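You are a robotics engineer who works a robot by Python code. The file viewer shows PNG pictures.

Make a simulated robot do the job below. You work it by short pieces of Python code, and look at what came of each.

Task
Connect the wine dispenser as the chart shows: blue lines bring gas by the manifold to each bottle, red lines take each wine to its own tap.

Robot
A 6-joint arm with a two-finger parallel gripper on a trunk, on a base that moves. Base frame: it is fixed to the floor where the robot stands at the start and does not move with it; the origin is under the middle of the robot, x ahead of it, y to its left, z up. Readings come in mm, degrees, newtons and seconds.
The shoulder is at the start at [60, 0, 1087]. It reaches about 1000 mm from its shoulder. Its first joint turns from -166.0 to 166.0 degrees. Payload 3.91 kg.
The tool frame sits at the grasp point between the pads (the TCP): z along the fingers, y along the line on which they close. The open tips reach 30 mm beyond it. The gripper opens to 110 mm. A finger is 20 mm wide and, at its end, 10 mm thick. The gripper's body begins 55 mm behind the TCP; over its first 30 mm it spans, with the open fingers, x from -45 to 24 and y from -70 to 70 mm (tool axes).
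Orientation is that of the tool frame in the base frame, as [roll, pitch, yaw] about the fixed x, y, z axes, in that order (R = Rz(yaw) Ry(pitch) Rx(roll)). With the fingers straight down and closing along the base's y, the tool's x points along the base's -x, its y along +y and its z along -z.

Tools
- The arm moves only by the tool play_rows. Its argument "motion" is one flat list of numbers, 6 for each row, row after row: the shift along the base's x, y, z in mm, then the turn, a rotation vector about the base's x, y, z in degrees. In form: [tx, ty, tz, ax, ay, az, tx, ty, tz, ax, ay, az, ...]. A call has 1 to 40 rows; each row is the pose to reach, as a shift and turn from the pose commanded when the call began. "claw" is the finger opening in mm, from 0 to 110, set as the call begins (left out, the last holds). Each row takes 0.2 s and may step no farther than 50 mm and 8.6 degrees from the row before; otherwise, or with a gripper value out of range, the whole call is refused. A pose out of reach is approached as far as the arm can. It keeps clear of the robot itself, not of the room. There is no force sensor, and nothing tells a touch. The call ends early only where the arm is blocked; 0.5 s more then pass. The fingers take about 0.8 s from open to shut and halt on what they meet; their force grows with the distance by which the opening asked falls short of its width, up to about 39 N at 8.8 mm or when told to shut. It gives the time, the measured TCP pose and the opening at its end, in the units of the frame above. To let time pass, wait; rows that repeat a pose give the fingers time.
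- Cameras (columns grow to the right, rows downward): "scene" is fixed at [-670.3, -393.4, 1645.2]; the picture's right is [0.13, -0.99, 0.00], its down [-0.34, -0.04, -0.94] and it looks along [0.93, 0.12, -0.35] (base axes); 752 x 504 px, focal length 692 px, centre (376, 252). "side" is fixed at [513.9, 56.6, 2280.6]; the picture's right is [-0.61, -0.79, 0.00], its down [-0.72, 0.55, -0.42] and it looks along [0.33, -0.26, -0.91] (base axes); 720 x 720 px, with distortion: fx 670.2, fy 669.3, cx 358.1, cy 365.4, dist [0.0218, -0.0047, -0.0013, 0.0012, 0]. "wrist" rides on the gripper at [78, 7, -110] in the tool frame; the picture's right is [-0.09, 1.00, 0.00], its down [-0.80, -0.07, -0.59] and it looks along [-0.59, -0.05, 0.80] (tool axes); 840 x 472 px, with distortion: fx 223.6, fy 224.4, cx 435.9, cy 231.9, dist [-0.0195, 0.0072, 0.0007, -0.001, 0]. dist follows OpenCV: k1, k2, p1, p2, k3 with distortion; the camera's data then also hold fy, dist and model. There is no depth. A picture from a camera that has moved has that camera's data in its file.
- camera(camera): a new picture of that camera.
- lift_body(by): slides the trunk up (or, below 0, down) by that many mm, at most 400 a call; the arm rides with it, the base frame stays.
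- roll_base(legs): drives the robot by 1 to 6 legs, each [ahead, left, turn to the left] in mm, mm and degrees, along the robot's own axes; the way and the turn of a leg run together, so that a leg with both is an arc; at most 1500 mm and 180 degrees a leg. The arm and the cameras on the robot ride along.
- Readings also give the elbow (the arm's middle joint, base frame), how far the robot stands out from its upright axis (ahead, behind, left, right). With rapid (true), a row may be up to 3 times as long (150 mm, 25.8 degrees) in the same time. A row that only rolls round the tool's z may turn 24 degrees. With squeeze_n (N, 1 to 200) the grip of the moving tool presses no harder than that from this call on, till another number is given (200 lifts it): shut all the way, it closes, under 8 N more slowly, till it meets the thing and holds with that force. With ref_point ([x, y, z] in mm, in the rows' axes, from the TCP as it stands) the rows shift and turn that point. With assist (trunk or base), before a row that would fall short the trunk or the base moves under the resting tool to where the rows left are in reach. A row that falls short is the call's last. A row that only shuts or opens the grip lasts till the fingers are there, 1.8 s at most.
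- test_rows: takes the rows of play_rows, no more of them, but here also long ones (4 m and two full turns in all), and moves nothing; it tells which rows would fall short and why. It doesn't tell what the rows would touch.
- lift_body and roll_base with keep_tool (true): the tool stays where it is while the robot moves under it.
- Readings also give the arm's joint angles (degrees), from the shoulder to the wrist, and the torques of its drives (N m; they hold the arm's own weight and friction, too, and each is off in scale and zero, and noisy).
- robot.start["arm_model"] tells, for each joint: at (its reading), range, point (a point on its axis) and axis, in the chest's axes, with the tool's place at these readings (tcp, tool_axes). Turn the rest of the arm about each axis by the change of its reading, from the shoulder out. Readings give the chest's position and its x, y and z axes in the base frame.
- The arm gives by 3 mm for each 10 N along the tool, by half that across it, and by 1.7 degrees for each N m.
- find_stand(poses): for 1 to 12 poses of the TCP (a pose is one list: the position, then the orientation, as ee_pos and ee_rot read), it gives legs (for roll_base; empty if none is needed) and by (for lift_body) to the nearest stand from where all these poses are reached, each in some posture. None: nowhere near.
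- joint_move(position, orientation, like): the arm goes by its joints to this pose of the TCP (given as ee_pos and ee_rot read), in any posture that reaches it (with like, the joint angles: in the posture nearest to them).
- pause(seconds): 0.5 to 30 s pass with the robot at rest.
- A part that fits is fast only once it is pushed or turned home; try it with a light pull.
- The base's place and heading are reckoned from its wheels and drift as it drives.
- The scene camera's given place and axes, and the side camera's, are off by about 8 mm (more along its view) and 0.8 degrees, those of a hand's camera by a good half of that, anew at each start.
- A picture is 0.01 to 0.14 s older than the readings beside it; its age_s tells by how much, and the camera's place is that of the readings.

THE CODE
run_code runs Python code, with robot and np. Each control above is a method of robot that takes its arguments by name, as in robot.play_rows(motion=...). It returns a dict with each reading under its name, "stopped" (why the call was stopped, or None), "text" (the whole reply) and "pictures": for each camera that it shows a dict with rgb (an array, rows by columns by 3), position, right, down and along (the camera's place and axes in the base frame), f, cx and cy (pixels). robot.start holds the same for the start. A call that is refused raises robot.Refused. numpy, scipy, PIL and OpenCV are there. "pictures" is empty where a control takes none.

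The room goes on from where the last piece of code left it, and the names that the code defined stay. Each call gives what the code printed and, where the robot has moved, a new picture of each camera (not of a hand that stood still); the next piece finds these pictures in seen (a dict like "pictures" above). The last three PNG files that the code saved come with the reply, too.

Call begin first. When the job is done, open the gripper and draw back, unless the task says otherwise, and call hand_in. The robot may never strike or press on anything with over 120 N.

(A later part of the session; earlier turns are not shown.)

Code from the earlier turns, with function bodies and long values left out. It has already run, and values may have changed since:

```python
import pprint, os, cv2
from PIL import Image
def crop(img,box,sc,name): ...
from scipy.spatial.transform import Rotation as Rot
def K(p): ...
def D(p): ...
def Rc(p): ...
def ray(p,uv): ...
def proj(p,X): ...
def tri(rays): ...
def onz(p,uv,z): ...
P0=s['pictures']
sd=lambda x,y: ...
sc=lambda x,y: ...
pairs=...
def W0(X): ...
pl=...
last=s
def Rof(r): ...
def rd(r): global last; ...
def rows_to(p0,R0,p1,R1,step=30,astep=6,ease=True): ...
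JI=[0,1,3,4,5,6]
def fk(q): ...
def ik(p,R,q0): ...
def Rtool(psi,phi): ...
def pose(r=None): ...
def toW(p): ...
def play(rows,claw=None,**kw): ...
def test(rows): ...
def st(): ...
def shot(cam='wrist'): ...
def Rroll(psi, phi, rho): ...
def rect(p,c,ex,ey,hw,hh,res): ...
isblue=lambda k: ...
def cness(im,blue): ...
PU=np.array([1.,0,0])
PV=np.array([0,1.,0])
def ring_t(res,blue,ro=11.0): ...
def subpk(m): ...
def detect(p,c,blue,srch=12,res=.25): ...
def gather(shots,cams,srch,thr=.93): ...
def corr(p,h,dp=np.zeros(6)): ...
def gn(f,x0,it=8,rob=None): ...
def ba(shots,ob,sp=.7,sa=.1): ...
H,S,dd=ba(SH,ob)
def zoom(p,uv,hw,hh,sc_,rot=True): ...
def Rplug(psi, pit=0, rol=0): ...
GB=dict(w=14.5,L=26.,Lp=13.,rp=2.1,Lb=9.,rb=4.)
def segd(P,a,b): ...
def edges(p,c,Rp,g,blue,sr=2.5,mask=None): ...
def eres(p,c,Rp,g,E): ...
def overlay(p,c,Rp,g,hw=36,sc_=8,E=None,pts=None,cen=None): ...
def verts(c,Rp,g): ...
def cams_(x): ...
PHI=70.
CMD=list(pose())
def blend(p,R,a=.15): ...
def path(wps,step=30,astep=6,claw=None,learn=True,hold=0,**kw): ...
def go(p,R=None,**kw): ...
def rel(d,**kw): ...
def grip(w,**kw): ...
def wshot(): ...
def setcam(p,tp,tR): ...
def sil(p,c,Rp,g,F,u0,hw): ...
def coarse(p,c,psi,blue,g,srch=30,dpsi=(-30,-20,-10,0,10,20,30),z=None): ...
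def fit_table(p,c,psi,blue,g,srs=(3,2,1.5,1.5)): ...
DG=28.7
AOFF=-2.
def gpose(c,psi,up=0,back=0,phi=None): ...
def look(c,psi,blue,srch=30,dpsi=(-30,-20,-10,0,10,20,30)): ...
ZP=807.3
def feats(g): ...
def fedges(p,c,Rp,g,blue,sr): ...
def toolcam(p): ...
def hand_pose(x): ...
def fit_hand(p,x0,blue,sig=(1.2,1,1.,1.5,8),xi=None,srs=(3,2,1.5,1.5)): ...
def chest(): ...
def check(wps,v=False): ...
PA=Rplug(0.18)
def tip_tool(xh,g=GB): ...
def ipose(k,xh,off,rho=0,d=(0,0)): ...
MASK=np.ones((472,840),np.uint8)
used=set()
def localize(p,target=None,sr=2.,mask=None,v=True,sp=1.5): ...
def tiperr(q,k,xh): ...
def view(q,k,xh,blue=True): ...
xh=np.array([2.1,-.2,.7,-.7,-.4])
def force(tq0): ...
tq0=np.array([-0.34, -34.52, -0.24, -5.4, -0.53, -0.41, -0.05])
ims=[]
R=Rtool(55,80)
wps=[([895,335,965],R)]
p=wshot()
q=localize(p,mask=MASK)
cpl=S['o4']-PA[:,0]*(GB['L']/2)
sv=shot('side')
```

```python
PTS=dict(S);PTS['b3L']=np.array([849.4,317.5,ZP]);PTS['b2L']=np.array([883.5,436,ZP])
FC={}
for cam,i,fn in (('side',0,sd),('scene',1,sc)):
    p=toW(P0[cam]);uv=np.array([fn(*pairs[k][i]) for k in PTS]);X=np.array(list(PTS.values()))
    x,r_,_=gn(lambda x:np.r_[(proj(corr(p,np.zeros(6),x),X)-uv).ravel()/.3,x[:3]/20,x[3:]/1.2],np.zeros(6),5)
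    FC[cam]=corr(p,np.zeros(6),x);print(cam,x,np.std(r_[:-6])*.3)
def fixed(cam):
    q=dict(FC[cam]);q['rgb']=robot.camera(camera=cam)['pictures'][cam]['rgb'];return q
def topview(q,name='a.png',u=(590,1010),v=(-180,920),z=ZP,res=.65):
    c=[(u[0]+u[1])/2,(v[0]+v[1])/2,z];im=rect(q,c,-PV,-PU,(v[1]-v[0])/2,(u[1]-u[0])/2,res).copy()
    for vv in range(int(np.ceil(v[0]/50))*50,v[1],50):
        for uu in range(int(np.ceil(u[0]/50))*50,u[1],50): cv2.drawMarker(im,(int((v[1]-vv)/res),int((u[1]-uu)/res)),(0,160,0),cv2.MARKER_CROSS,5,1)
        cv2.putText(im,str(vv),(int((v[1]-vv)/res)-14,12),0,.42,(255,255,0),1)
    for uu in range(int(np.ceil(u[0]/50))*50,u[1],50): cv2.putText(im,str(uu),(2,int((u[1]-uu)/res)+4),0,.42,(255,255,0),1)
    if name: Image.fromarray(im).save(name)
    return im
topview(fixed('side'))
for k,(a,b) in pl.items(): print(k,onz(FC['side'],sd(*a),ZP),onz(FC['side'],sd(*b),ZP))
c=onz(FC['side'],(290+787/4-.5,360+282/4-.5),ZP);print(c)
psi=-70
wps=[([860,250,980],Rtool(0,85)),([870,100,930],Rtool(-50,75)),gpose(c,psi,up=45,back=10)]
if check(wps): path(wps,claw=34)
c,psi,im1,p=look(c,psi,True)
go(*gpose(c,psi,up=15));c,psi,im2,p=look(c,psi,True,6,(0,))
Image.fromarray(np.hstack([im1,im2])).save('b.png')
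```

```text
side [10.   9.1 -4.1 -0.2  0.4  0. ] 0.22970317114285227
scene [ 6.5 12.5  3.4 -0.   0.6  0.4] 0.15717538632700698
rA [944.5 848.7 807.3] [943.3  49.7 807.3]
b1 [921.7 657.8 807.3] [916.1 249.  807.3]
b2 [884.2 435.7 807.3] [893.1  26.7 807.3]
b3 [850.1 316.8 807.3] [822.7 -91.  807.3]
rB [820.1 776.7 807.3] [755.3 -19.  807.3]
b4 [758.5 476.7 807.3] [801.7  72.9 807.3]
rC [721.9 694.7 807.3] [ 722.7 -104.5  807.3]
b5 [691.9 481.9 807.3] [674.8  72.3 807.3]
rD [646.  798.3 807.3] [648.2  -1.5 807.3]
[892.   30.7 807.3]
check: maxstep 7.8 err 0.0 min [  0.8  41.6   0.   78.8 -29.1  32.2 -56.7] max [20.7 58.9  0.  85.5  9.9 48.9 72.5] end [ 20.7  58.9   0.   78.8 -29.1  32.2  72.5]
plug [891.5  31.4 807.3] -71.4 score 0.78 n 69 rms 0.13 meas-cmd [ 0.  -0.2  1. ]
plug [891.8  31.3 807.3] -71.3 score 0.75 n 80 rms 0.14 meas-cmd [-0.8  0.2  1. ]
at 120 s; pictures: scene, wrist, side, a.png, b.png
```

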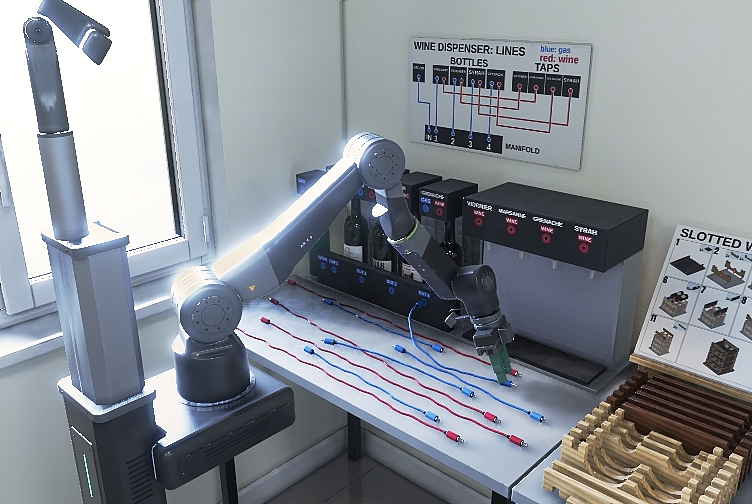

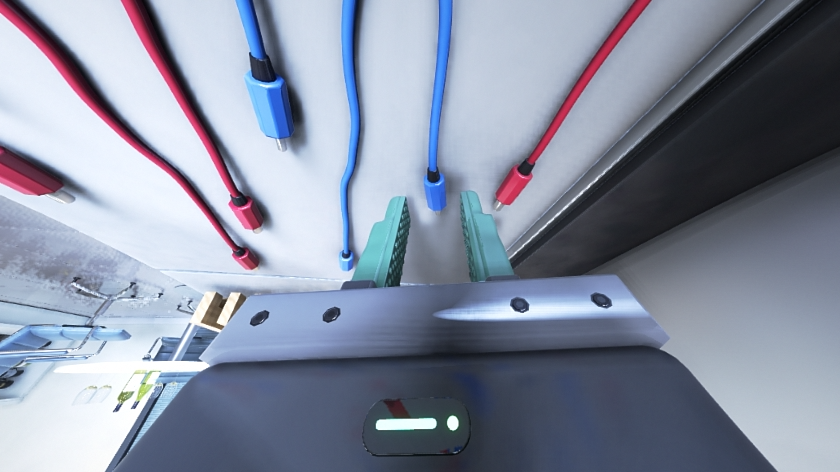

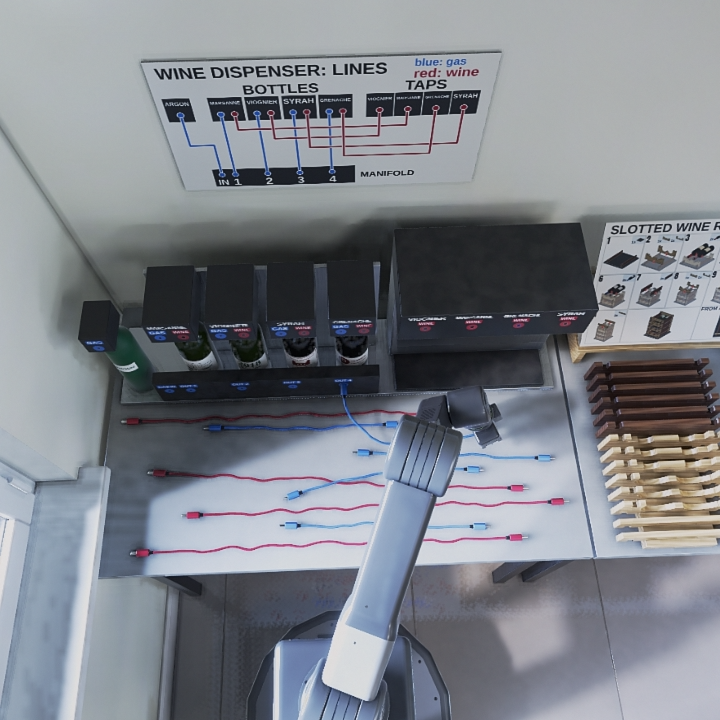

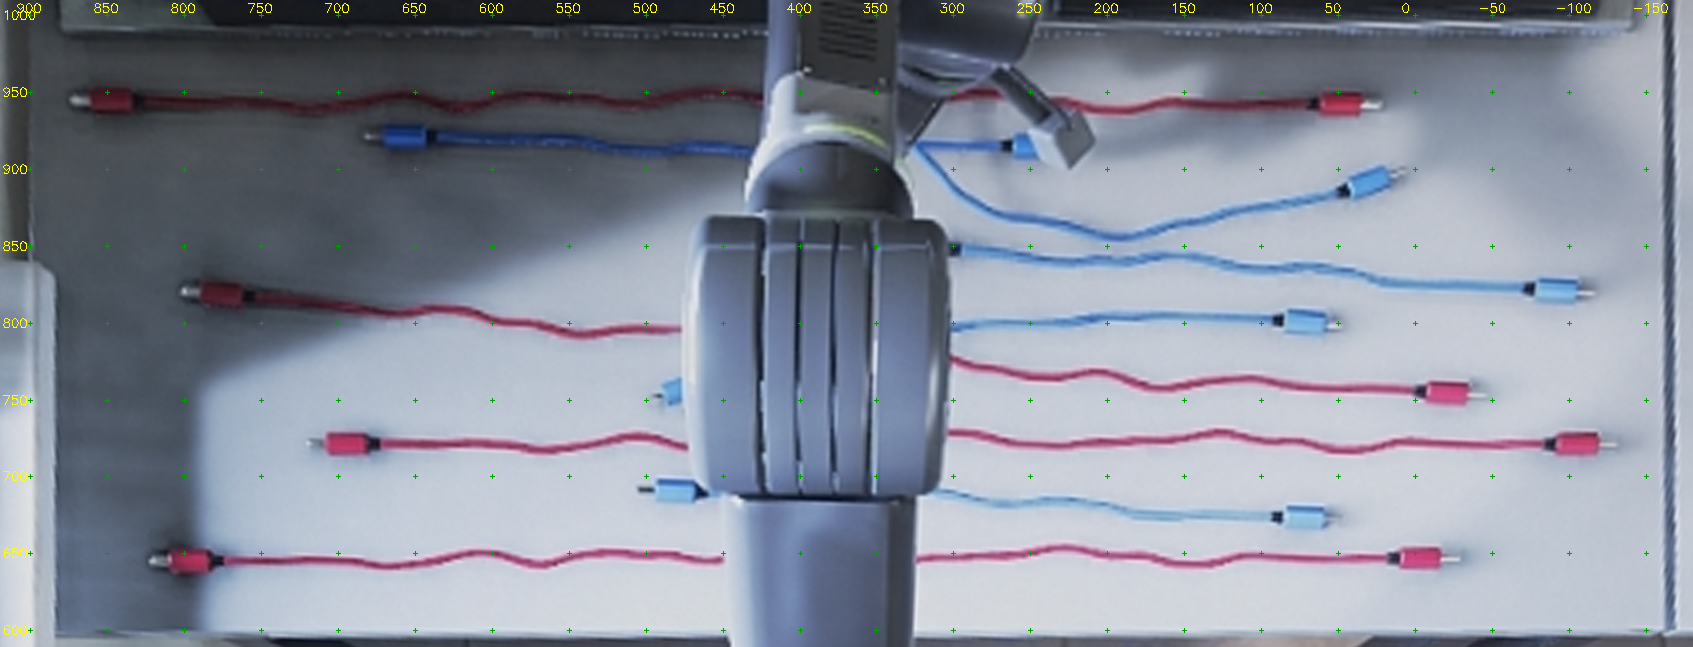

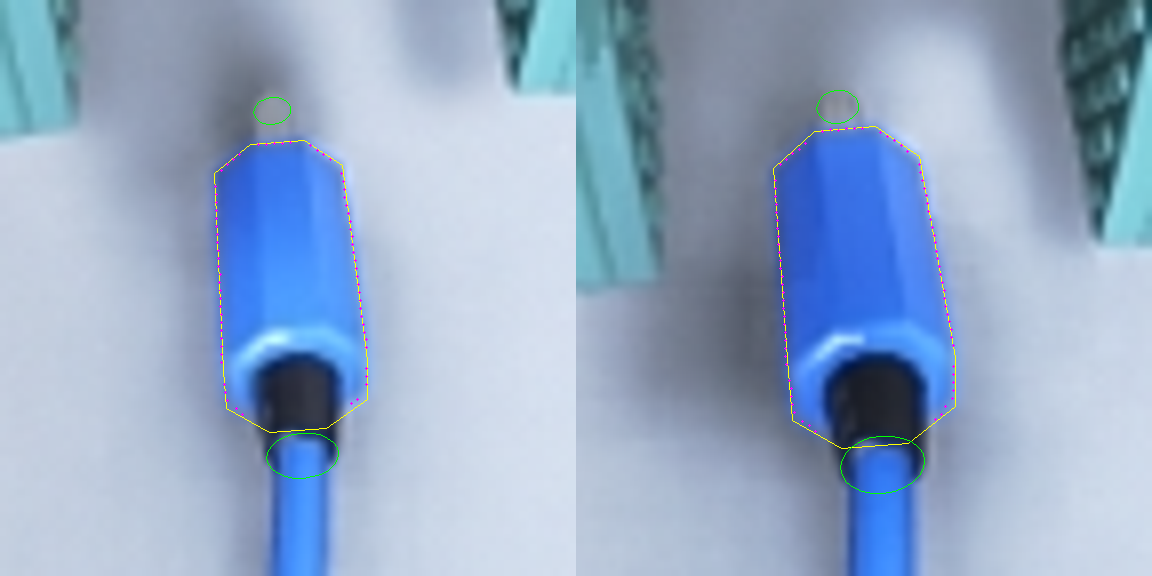

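```python
def grasp(c,psi,blue,up=-1.5,claw=26,lift=25):
    go(*gpose(c,psi,up=3),step=8,claw=claw);go(*gpose(c,psi,up=up),step=8,learn=False)
    p0=wshot();x0,i0=fit_hand(p0,[-AOFF,0,-up-.5,0,-.7],blue,sig=(2,2,.7,4,3))
    grip(0);rel([0,0,lift],step=10);p1=wshot();print('gap',last['finger_gap'])
    x1,i1=fit_hand(p1,[x0[0]+.5,-.2,x0[2]+.5,0,-.7],blue,sig=(1.,1,1,1.5,8))
    Image.fromarray(np.hstack([i0,i1])).save('g.png');return x1
def ppose(c,psi,rho=0):
    R=Rroll(psi,PHI,rho);return np.array(c,float)-R[:,2]*DG,R
def align(k,xh,blue,stages=(-8,-3,-1.5),mask=None):
    ims=[]
    p=wshot();q=localize(p,k,mask=mask);e=tiperr(q,k,xh);print('e',e);ims.append(view(q,k,xh,blue))
    for tgt in stages:
        rel(PA@((np.array([tgt,0,0])-e)*[1,.8,.8]),step=6,learn=False);p=wshot();q=localize(p,k,v=tgt==stages[-1],mask=mask);e=tiperr(q,k,xh);print('e',e)
    for _ in range(3):
        if np.hypot(*e[1:])<.55: break
        rel(PA@((np.array([stages[-1],0,0])-e)*[.5,.7,.7]),step=6,learn=False);p=wshot();q=localize(p,k,v=False,mask=mask);e=tiperr(q,k,xh);print('e',e)
    ims.append(view(q,k,xh,blue));Image.fromarray(np.hstack(ims)).save('al.png');return e
xh=grasp(c,psi,True)
wps=[ppose([880,70,870],-65),ppose([860,160,1010],-35),ppose([880,320,1125],0),ipose('g4',xh,20)]
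if check(wps): path(wps,step=25,astep=5)
p=wshot();xh2,im=fit_hand(p,xh,True,sig=(.7,.5,.7,1,4));Image.fromarray(im).save('a.png')
```

```text
hand [1.14, -0.28, 0.64, 0.0, 0.28] n 33 rms 0.14 {'f': -0.01, 't': -0.08, 'b': -0.1, 'c': -0.05}
gap 12.8
hand [1.46, -0.45, 0.42, -0.1, 0.14] n 33 rms 0.14 {'f': -0.0, 't': -0.12, 'b': -0.13, 'c': -0.15}
check: maxstep 6.8 err 0.0 min [ -5.6  23.2   0.   72.1 -29.9  30.1   1.7] max [20.1 58.5  0.  91.1 -0.7 58.2 72.3] end [-5.6 30.6  0.  72.1 -2.1 58.2  5.9]
hand [1.61, -0.25, 0.63, -0.33, 0.33] n 29 rms 0.16 {'f': -0.03, 't': 9.0, 'b': 0.01, 'c': -0.06}
at 130 s; pictures: scene, wrist, side, g.png, a.png
```

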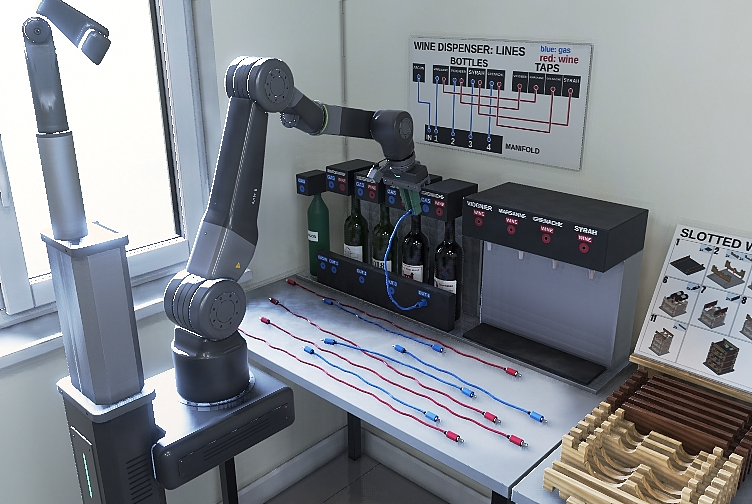

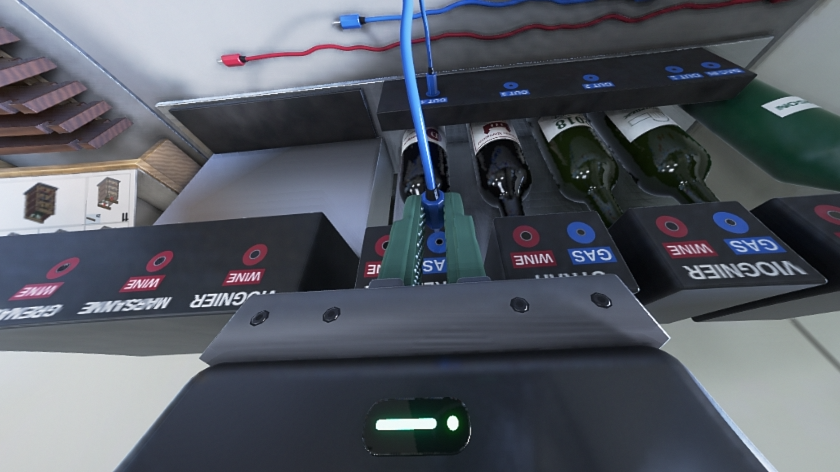

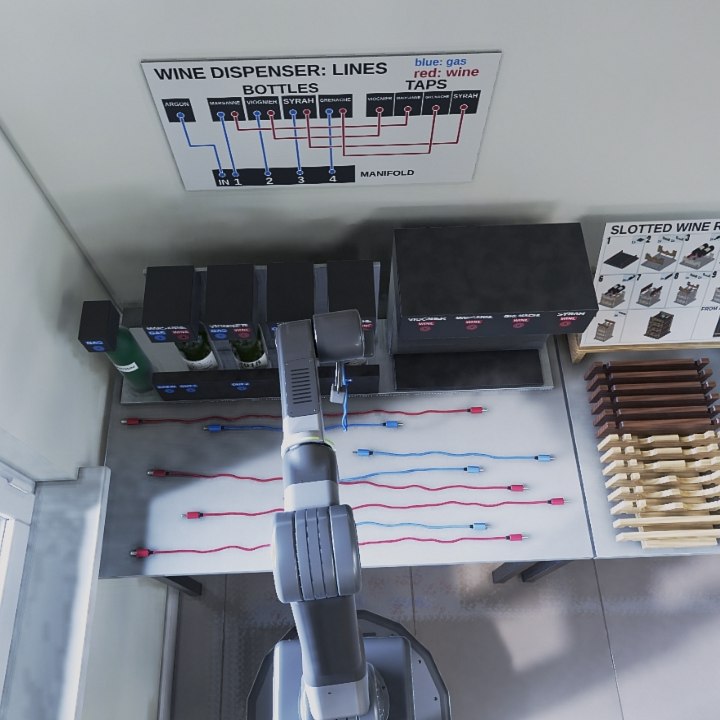

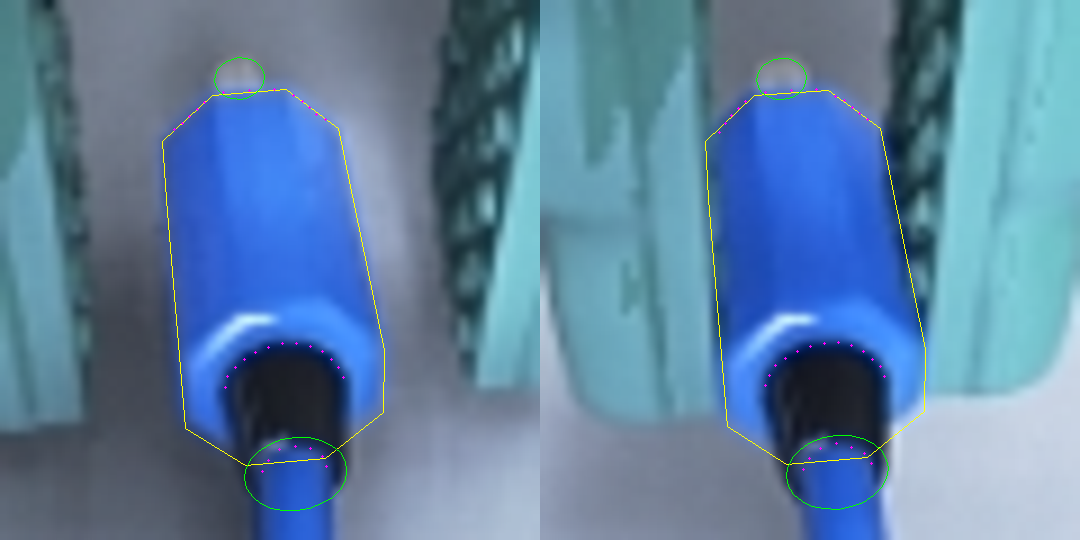

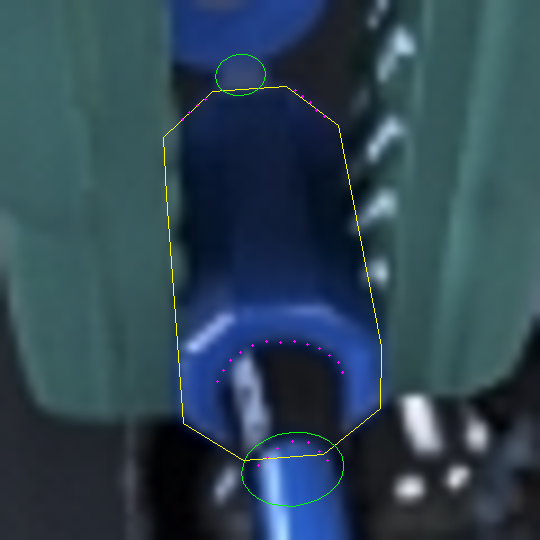

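```python
def probe(k,xh,tq0,mask=None):
    p=wshot();q=localize(p,k,v=False,mask=mask);return q,tiperr(q,k,xh),force(tq0)
def insert(k,xh,blue,fmax=17,mask=None):
    tq0=np.array(last['joint torques']);log=[];ok=False
    for i in range(14):
        rel(PA@np.array([2.5,0,0]),step=3,learn=False);q,e,F=probe(k,xh,tq0,mask);log.append((round(float(e[0]),1),round(float(F[0]),1)))
        if e[0]<1.8 and F[0]>5.5: print('missed',log,e,F);rel(PA@np.array([-8,0,0]),step=4,learn=False);return False
        if F[0]>fmax: break
    print('depth,force',log,'e',e,'F',F);d0=e[0]
    im=view(q,k,xh,blue);Image.fromarray(im).save('in.png')
    if d0<10.3: print('NOT HOME');return False
    comp=-(PA.T@(q['tp']-CMD[0]))[0];kk=comp/F[0]
    rel(PA@np.array([-F[0]*.62-2.5,0,0]),step=4,learn=False);q,e,F=probe(k,xh,tq0,mask);print('pull',e,F)
    ok=d0-e[0]<1.0
    rel(PA@np.array([11,0,0]),step=4,learn=False);q,e,F=probe(k,xh,tq0,mask);print('reseat',e,F)
    rel(PA@np.array([-(F[0]-2)*.6,0,0]),step=4,learn=False)
    return ok and e[0]>10.3
def release(k,claw=26):
    grip(claw);used.add(k);R=CMD[1];path([(CMD[0]-R[:,2]*30,None),(CMD[0]-R[:,2]*30+[-40,0,20],None)],step=15)
xh=(xh+xh2)/2
e=align('g4',xh,True)
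ok=insert('g4',xh,True);print(ok)
if ok: release('g4')
```

```text
loc [0.04, 0.11, 0.4, -0.01, -0.01, 0.03] {'g2': (36, 0.14, 0.14), 'g3': (36, 0.1, 0.1), 'g4': (15, 0.02, 0.08), 't1': (36, 0.09, 0.11), 't2': (36, 0.11, 0.15), 'w2': (36, 0.14, 0.12), 'w3': (36, 0.1, 0.1), 'w4': (5, -0.04, 0.05)}
e [-18.4  -0.5   1.1]
e [-8.9  1.1  0.2]
e [-2.8 -0.2 -1.1]
loc [0.85, 0.38, -0.29, 0.0, -0.01, -0.02] {'g2': (36, 0.11, 0.17), 'g3': (36, 0.14, 0.12), 'g4': (8, 0.02, 0.06), 't1': (36, 0.09, 0.1), 't2': (36, 0.13, 0.2), 'w2': (36, 0.13, 0.12), 'w3': (36, 0.14, 0.08), 'w4': (19, 0.06, 0.08)}
e [-1.7  0.  -0.6]
e [-1.5 -0.5 -0.2]
e [-1.5 -0.5 -0.2]
depth,force [(1.1, -0.2), (3.1, -0.1), (4.5, 2.9), (7.2, 2.7), (7.9, 5.0), (9.0, 7.9), (12.3, 6.7), (13.3, 8.0), (13.3, 13.3), (13.3, 15.7), (13.3, 21.0)] e [13.3 -0.2 -1.3] F [21.   0.8  6.2]
pull [13.3 -0.2 -1. ] [-7.5  0.6  4.6]
reseat [13.3 -0.2 -1.2] [11.9 -0.1  5.7]
True
at 153 s; pictures: scene, wrist, side, al.png, in.png
```

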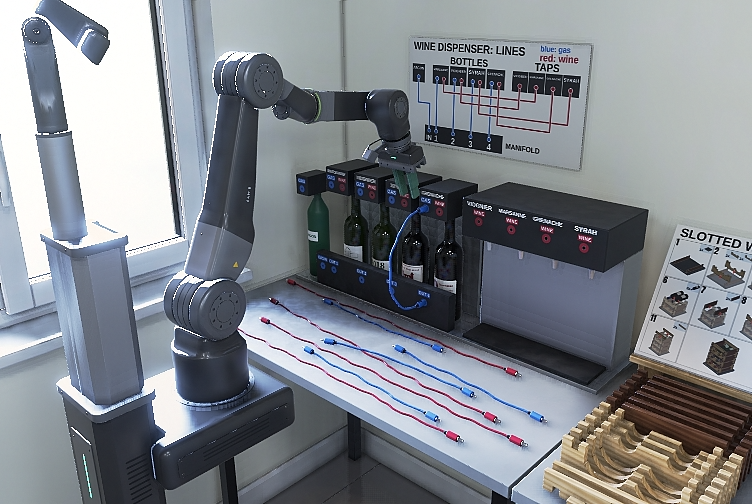

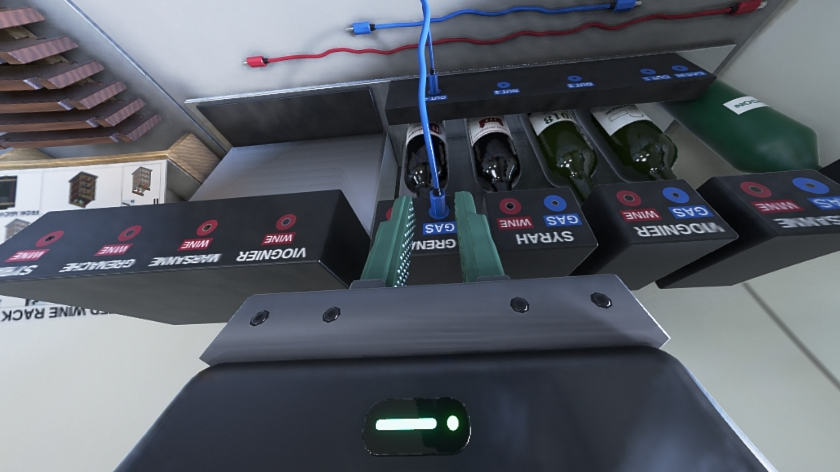

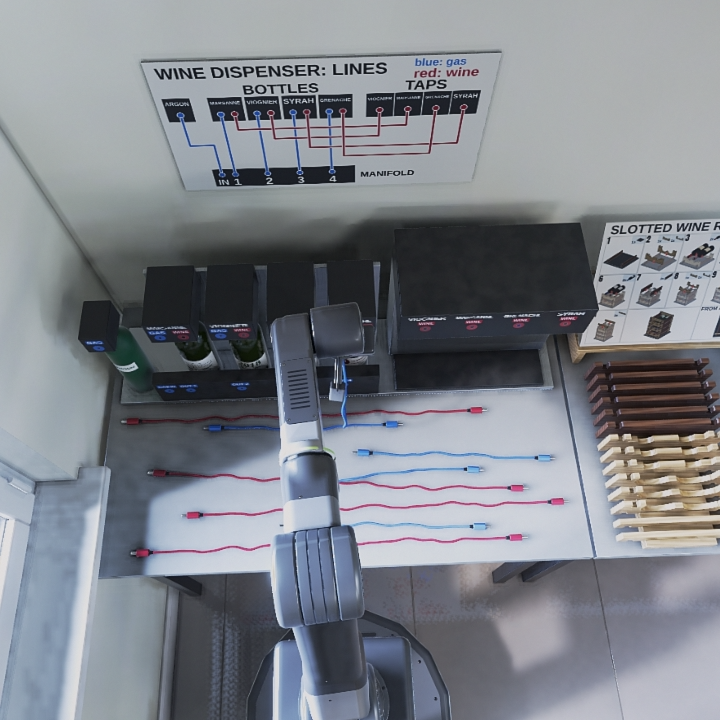

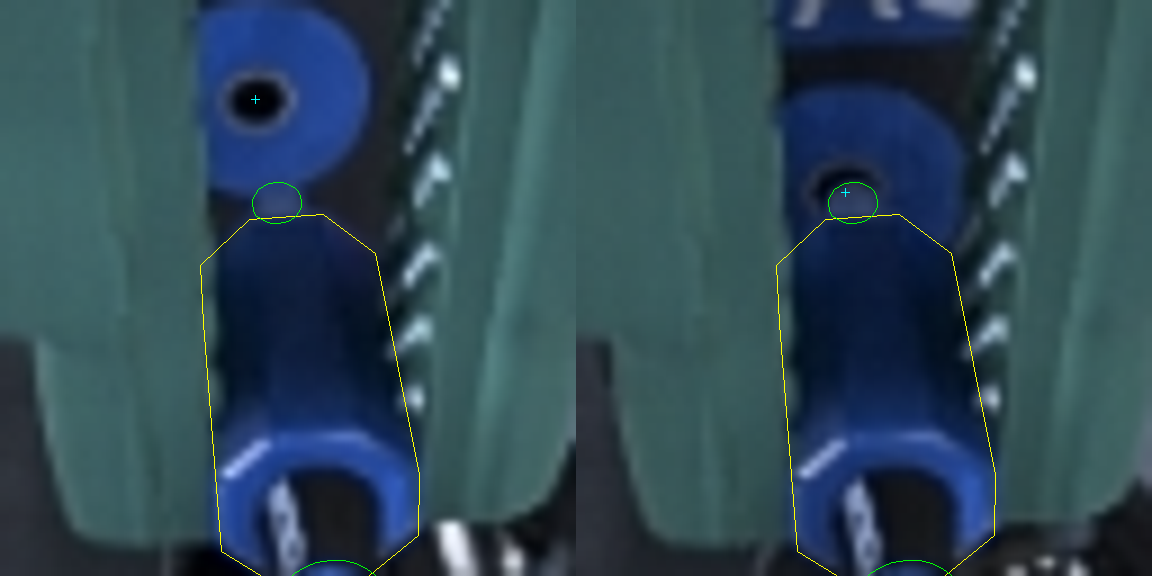

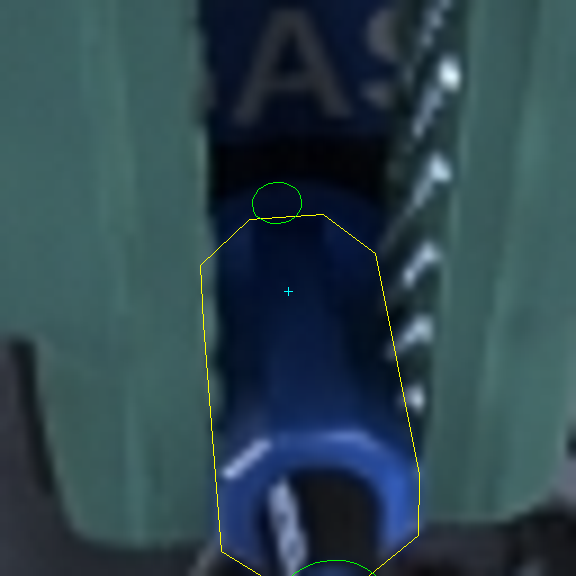

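```python
def grasp(c,psi,blue,up=-1.5,claw=26,lift=25):
    go(*gpose(c,psi,up=3),step=8,claw=claw);go(*gpose(c,psi,up=up),step=8,learn=False)
    p0=wshot();x0,i0=fit_hand(p0,[-AOFF,0,-up-.3,0,0],blue,sig=(2,2,.4,4,3))
    grip(0);rel([0,0,lift],step=10);p1=wshot();print('gap',last['finger_gap'])
    x1,i1=fit_hand(p1,[x0[0]+.3,-.2,x0[2]+.2,0,0],blue,sig=(1.,1,.6,1.5,8))
    Image.fromarray(np.hstack([i0,i1])).save('g.png');return x1
def ipose(k,xh,off,rho=0,d=(0,0)):
    x=np.array(xh,float).copy();x[4]*=(.5 if abs(x[4])<2 else 1);x[3]*=.5
    R=PA@Rot.from_euler('x',rho,degrees=True).as_matrix()@hand_pose(x)[1].T
    return S[k]+PA@np.array([-off,d[0],d[1]])-R@tip_tool(xh),R
def run(wps,**kw):
    if not check(wps): raise RuntimeError('check failed')
    kw.setdefault('step',28);kw.setdefault('astep',5.5);return path(wps,**kw)
def find(c,psi,blue,pre=(),claw=34,srch=25):
    c=np.array([c[0],c[1],ZP]);run(list(pre)+[gpose(c,psi,up=45,back=10)],claw=claw)
    c1,psi1,im1,p=look(c,psi,blue,srch,(-20,-10,0,10,20))
    go(*gpose(c1,psi1,up=15));c2,psi2,im2,p=look(c1,psi1,blue,5,(0,))
    Image.fromarray(np.hstack([im1,im2])).save('f.png')
    good=np.linalg.norm(c1-c2)<4 and abs(psi1-psi2)<3 and np.linalg.norm(c-c1)<15
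    return .3*c1+.7*c2,psi2,good
c,psi,good=find([849.4,317.5],86,True,[([800,330,1180],Rtool(0,PHI)),([790,280,1000],Rtool(70,PHI))])
if good:
    xh=grasp(c,psi,True)
    run([ppose([805,340,850],86),ppose([800,450,850],70),ppose([830,480,850],20),ppose([900,475,855],0),ipose('o3',xh,20)])
    p=wshot();xh2,im=fit_hand(p,xh,True,sig=(.7,.5,.5,1,4));Image.fromarray(im).save('a.png')
```

```text
check: maxstep 9.4 err 0.0 min [  -5.3   13.     0.    74.8   -1.9   49.4 -114.2] max [13.2 53.8  0.  95.2 26.2 61.8  5.5] end [  10.1   53.8    0.    81.3   26.1   50.3 -114.2]
plug [849.6 317.7 807.3] 85.7 score 0.72 n 64 rms 0.13 meas-cmd [-0.1  0.8 -0.8]
plug [849.1 318.1 807.3] 85.5 score 0.65 n 73 rms 0.11 meas-cmd [-1.  -0.2 -0.3]
hand [2.23, -1.04, 1.14, -0.08, -0.97] n 33 rms 0.13 {'f': -0.03, 't': -0.06, 'b': -0.12, 'c': -0.13}
gap 12.3
hand [2.37, -0.45, 1.1, -0.61, -1.11] n 32 rms 0.21 {'f': -0.04, 't': 0.11, 'b': -0.12, 'c': -0.09}
check: maxstep 20.3 err 0.0 min [ -20.4   46.9    0.    86.4  -27.3    7.6 -115.1] max [  7.7  52.8   0.  104.4  36.1  45.7  44.5] end [-18.1  52.3   0.   87.3 -16.9  21.4  32. ]
hand [2.55, -0.24, 1.19, -0.29, -0.65] n 29 rms 0.15 {'f': -0.05, 't': 0.06, 'b': -0.01, 'c': -0.01}
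at 170 s; pictures: scene, wrist, side, f.png, g.png, a.png
```

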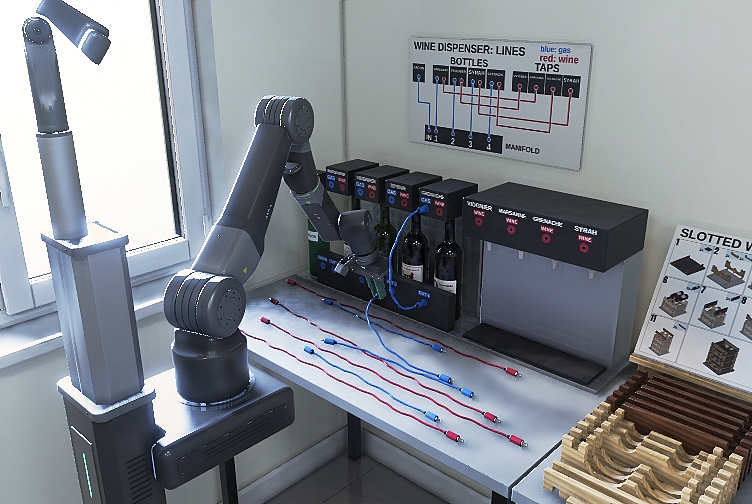

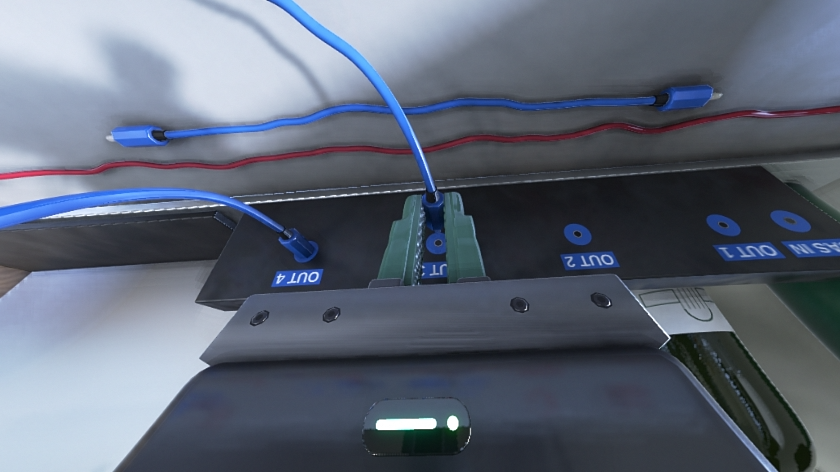

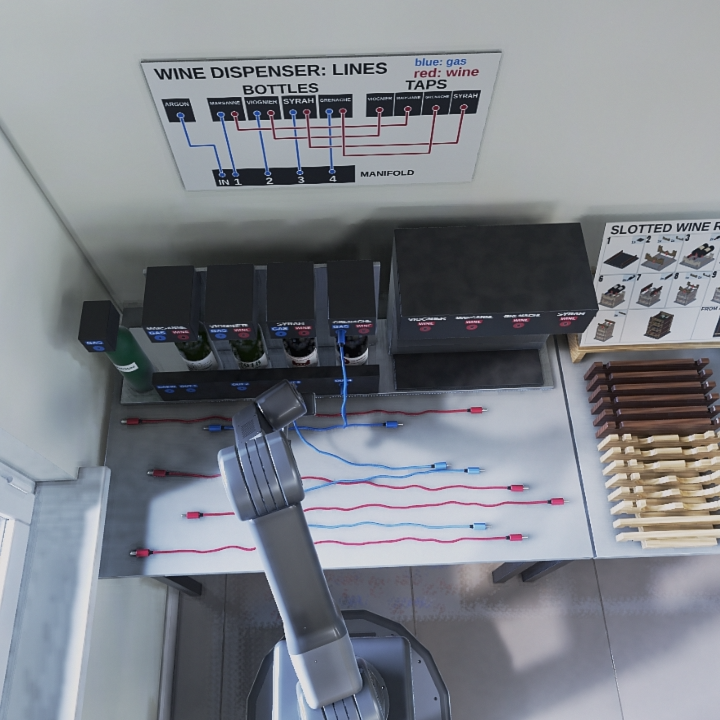

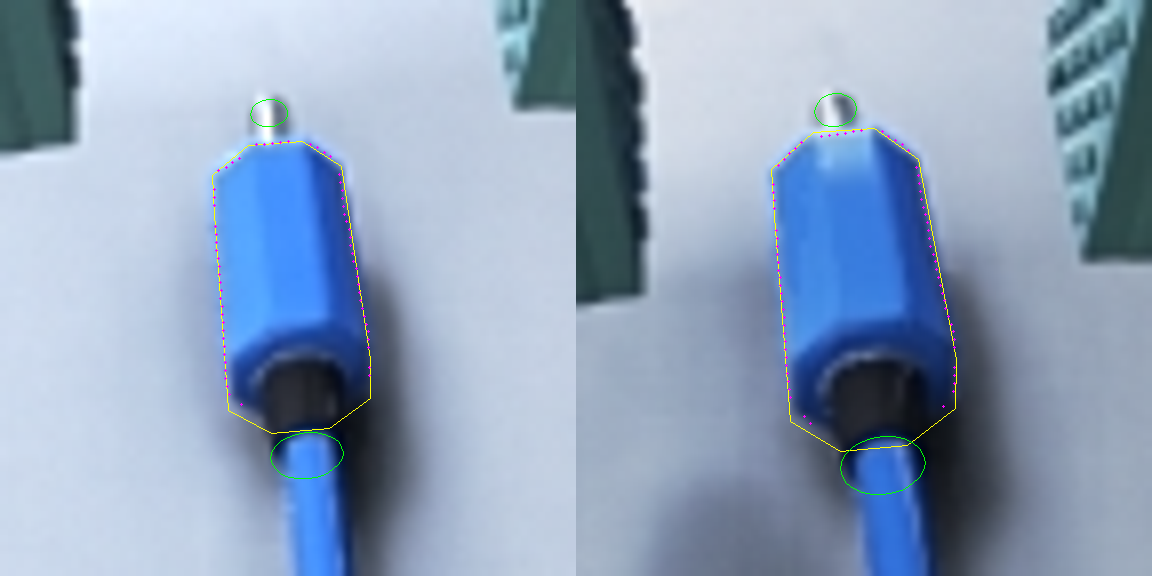

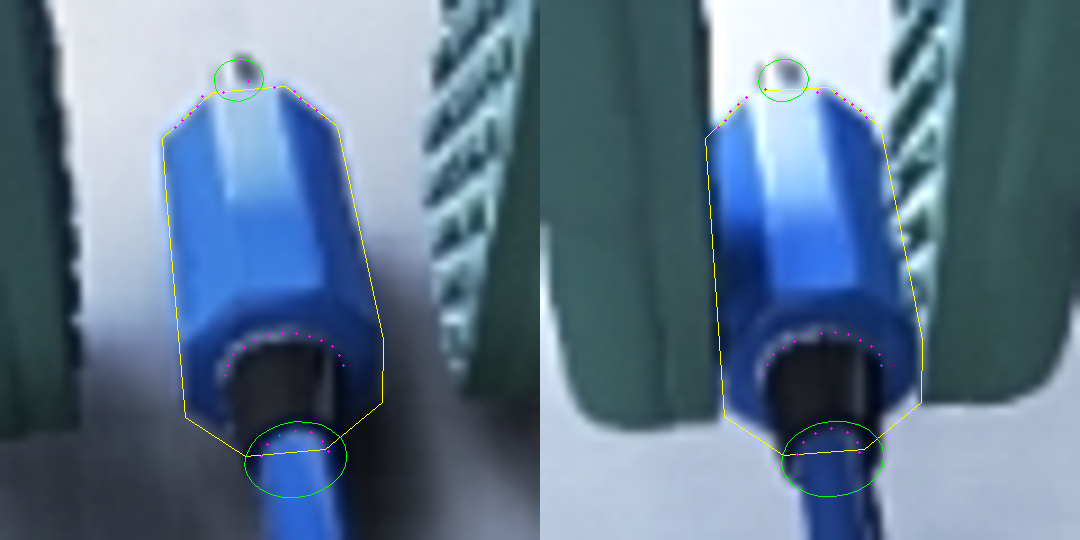

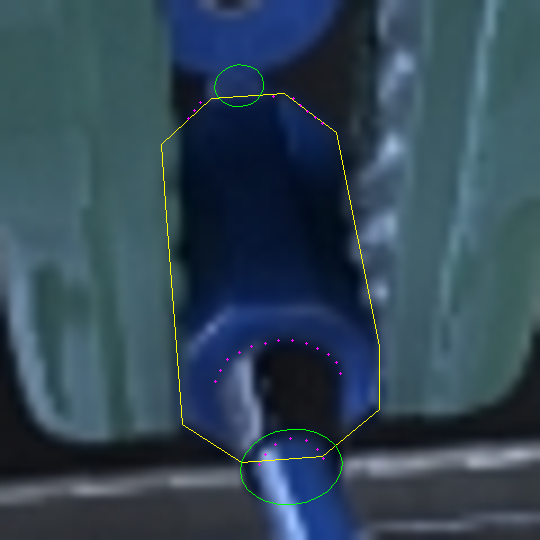

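```python
xh=(xh+xh2)/2
e=align('o3',xh,True)
ok=insert('o3',xh,True);print(ok)
if ok:
    release('o3');run([([790,470,1000],Rtool(0,80)),([780,330,980],Rtool(-45,80))])
    topview(fixed('side'))
```

```text
loc [-0.14, -0.22, 0.68, 0.16, -0.01, 0.06] {'in': (36, 0.08, 0.11), 'o1': (36, 0.1, 0.15), 'o2': (36, 0.08, 0.21), 'o3': (17, 0.01, 0.08)}
e [-20.1   0.3   1.3]
e [-7.5 -0.5 -0.3]
e [-3.8 -0.2 -0.3]
loc [-0.04, -1.15, 0.38, 0.13, -0.03, 0.04] {'in': (19, 0.07, 0.11), 'o1': (36, 0.1, 0.17), 'o2': (36, 0.05, 0.16), 'o3': (8, 0.02, 0.09)}
e [-0.6  0.1  0.2]
short by [-12.2   0.3   0.3] clock: 183.7
ee_pos: [1061.2, -170.7, 901.4]
ee_rot: [-179.8, 19.1, 145.2]
finger_gap: 12.3
joint angles: [-16.7, 55.5, 0.0, 78.4, -11.2, 28.2, 25.0]
joint torques: [2.71, -39.79, 0.16, -16.99, -2.41, -4.34, -0.08]
elbow: [806.8, 1.8, 1372.0]
joints allow a turn about the tool's z of: [140.0, -200.0]
trunk travel left (down, up): [-502.0, 38.0]
robot x, y, heading: [450.3, 141.0, -35.8]
stands out: [703.0, 280.0, 280.0, 280.0]
chest position: [449.3, 144.5, 1087.5]
chest axes: [[0.8136, -0.5814, 0.0013], [0.5814, 0.8136, -0.0003], [-0.0009, 0.001, 1.0]]
Traceback (most recent call last):
  File "code30", line 4, in <module>
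    ok=insert('o3',xh,True);print(ok)
  File "code28", line 7, in insert
    rel(PA@np.array([2.5,0,0]),step=3,learn=False);q,e,F=probe(k,xh,tq0,mask);log.append((round(float(e[0]),1),round(float(F[0]),1)))
    ~~~^^^^^^^^^^^^^^^^^^^^^^^^^^^^^^^^^^^^^^^^^^^
  File "code16", line 24, in rel
    def rel(d,**kw): return path([(CMD[0]+np.array(d,float),None)],**kw)
                            ~~~~^^^^^^^^^^^^^^^^^^^^^^^^^^^^^^^^^^^^^^^^
  File "code16", line 20, in path
    print('short by',pose()[0]-CMD[0],r['text']);CMD[0],CMD[1]=pose();raise RuntimeError('stopped')
                                                                      ^^^^^^^^^^^^^^^^^^^^^^^^^^^^^
RuntimeError: stopped
at 184 s; pictures: scene, wrist, side, al.png
```

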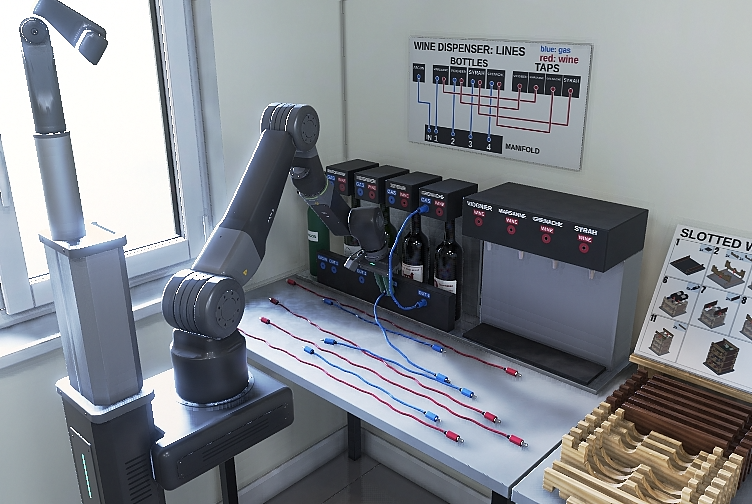

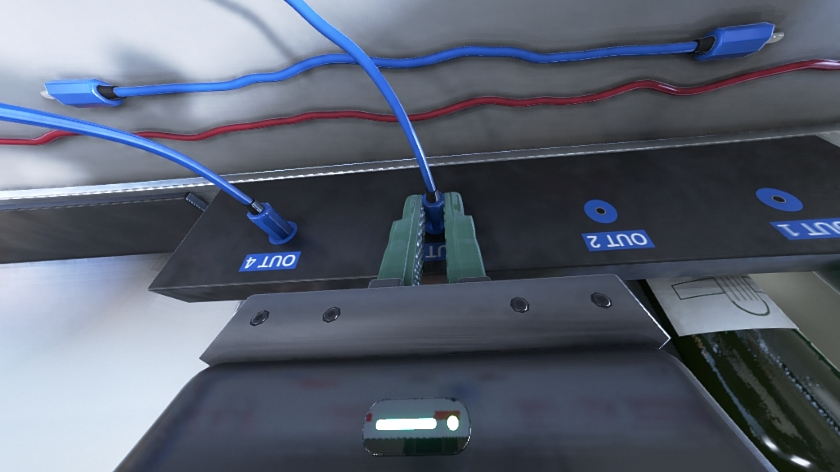

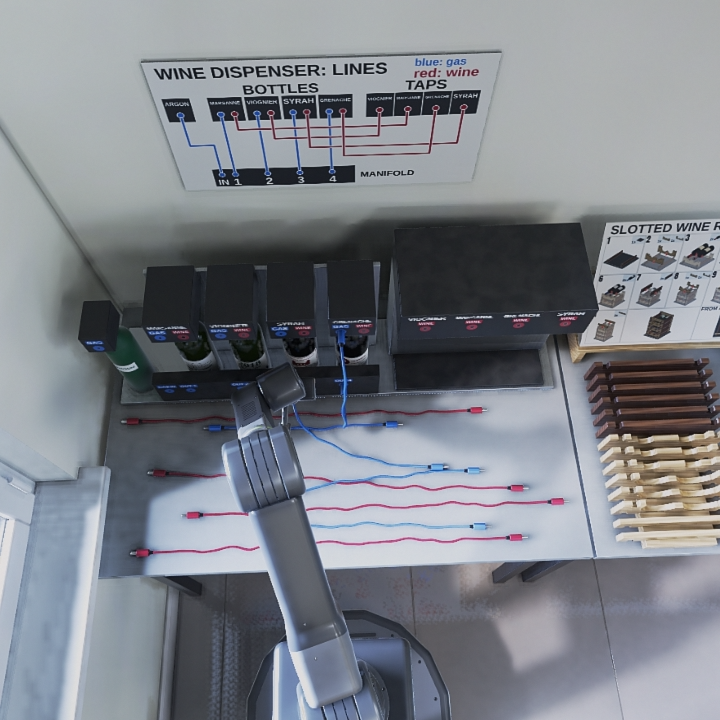

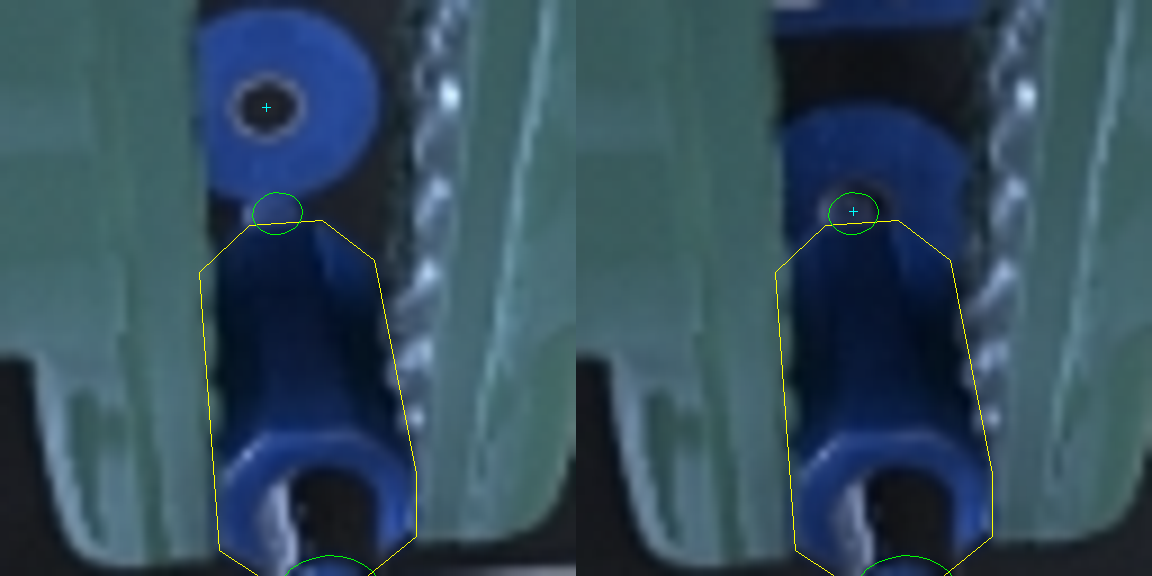

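```python
import inspect
def path(wps,step=30,astep=6,claw=None,learn=True,hold=0,**kw):
    p0,R0=CMD;pa,Ra=p0,R0;ab=[]
    for p,R in wps:
        R=Ra if R is None else R;p=np.array(p,float)
        for row in rows_to(pa,Ra,p,R,step,astep): ab.append((pa+row[:3],Rot.from_rotvec(row[3:],degrees=True).as_matrix()@Ra))
        pa,Ra=p,R
    ab+=[ab[-1]]*hold
    while ab:
        ch,ab=ab[:36],ab[36:];p0,R0=CMD
        r=play([np.r_[p-p0,Rot.from_matrix(R@R0.T).as_rotvec(degrees=True)] for p,R in ch],claw,**kw);claw=None
        CMD[0],CMD[1]=ch[-1]
        if r['stopped']: CMD[0],CMD[1]=pose();raise RuntimeError('stopped')
        if np.linalg.norm(pose()[0]-CMD[0])>(10 if learn else 20): print('lag',pose()[0]-CMD[0],r['text']);raise RuntimeError('lag')
    if learn: blend(*pose())
    return r
CMD[0]=CMD[0]+[12.2,-.3,-.3];CMD[1]=ipose('o3',xh,0)[1]
tq0=np.array([-0.7,-34.6,-.2,-5.3,-.55,-.45,-.03]);k='o3'
q,e,F=probe(k,xh,tq0);print(e,F);d0=e[0]
rel(PA@np.array([-14.5,0,0]),step=4,learn=False);q,e,F=probe(k,xh,tq0);print('pull',e,F);ok=d0-e[0]<1 and d0>10.3
rel(PA@np.array([11,0,0]),step=4,learn=False);q,e,F=probe(k,xh,tq0);print('reseat',e,F)
rel(PA@np.array([-(F[0]-2)*.6,0,0]),step=4,learn=False)
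if ok:
    release('o3');run([([790,470,1000],Rtool(0,80)),([780,330,980],Rtool(-45,80))]);print(pose()[0]-CMD[0],Rot.from_matrix(pose()[1]@CMD[1].T).as_rotvec(degrees=True))
    topview(fixed('side'))
```

```text
[11.4 -0.9 -0.1] [19.2 -1.1  4.6]
pull [11.2 -0.9  0.2] [-8.   3.3  5.3]
reseat [11.3 -0.9 -0. ] [11.9 -0.2  5.6]
check: maxstep 4.7 err 0.0 min [-22.2  31.2   0.   92.2 -13.4  27.8  26.5] max [ -6.3  43.1   0.  105.8  -6.2  37.5  61.5] end [ -6.3  32.8   0.  105.8 -13.4  35.8  61.5]
[-1.5 -0.2  0.9] [-0.1 -0.1 -0. ]
at 194 s; pictures: scene, wrist, side, a.png
```

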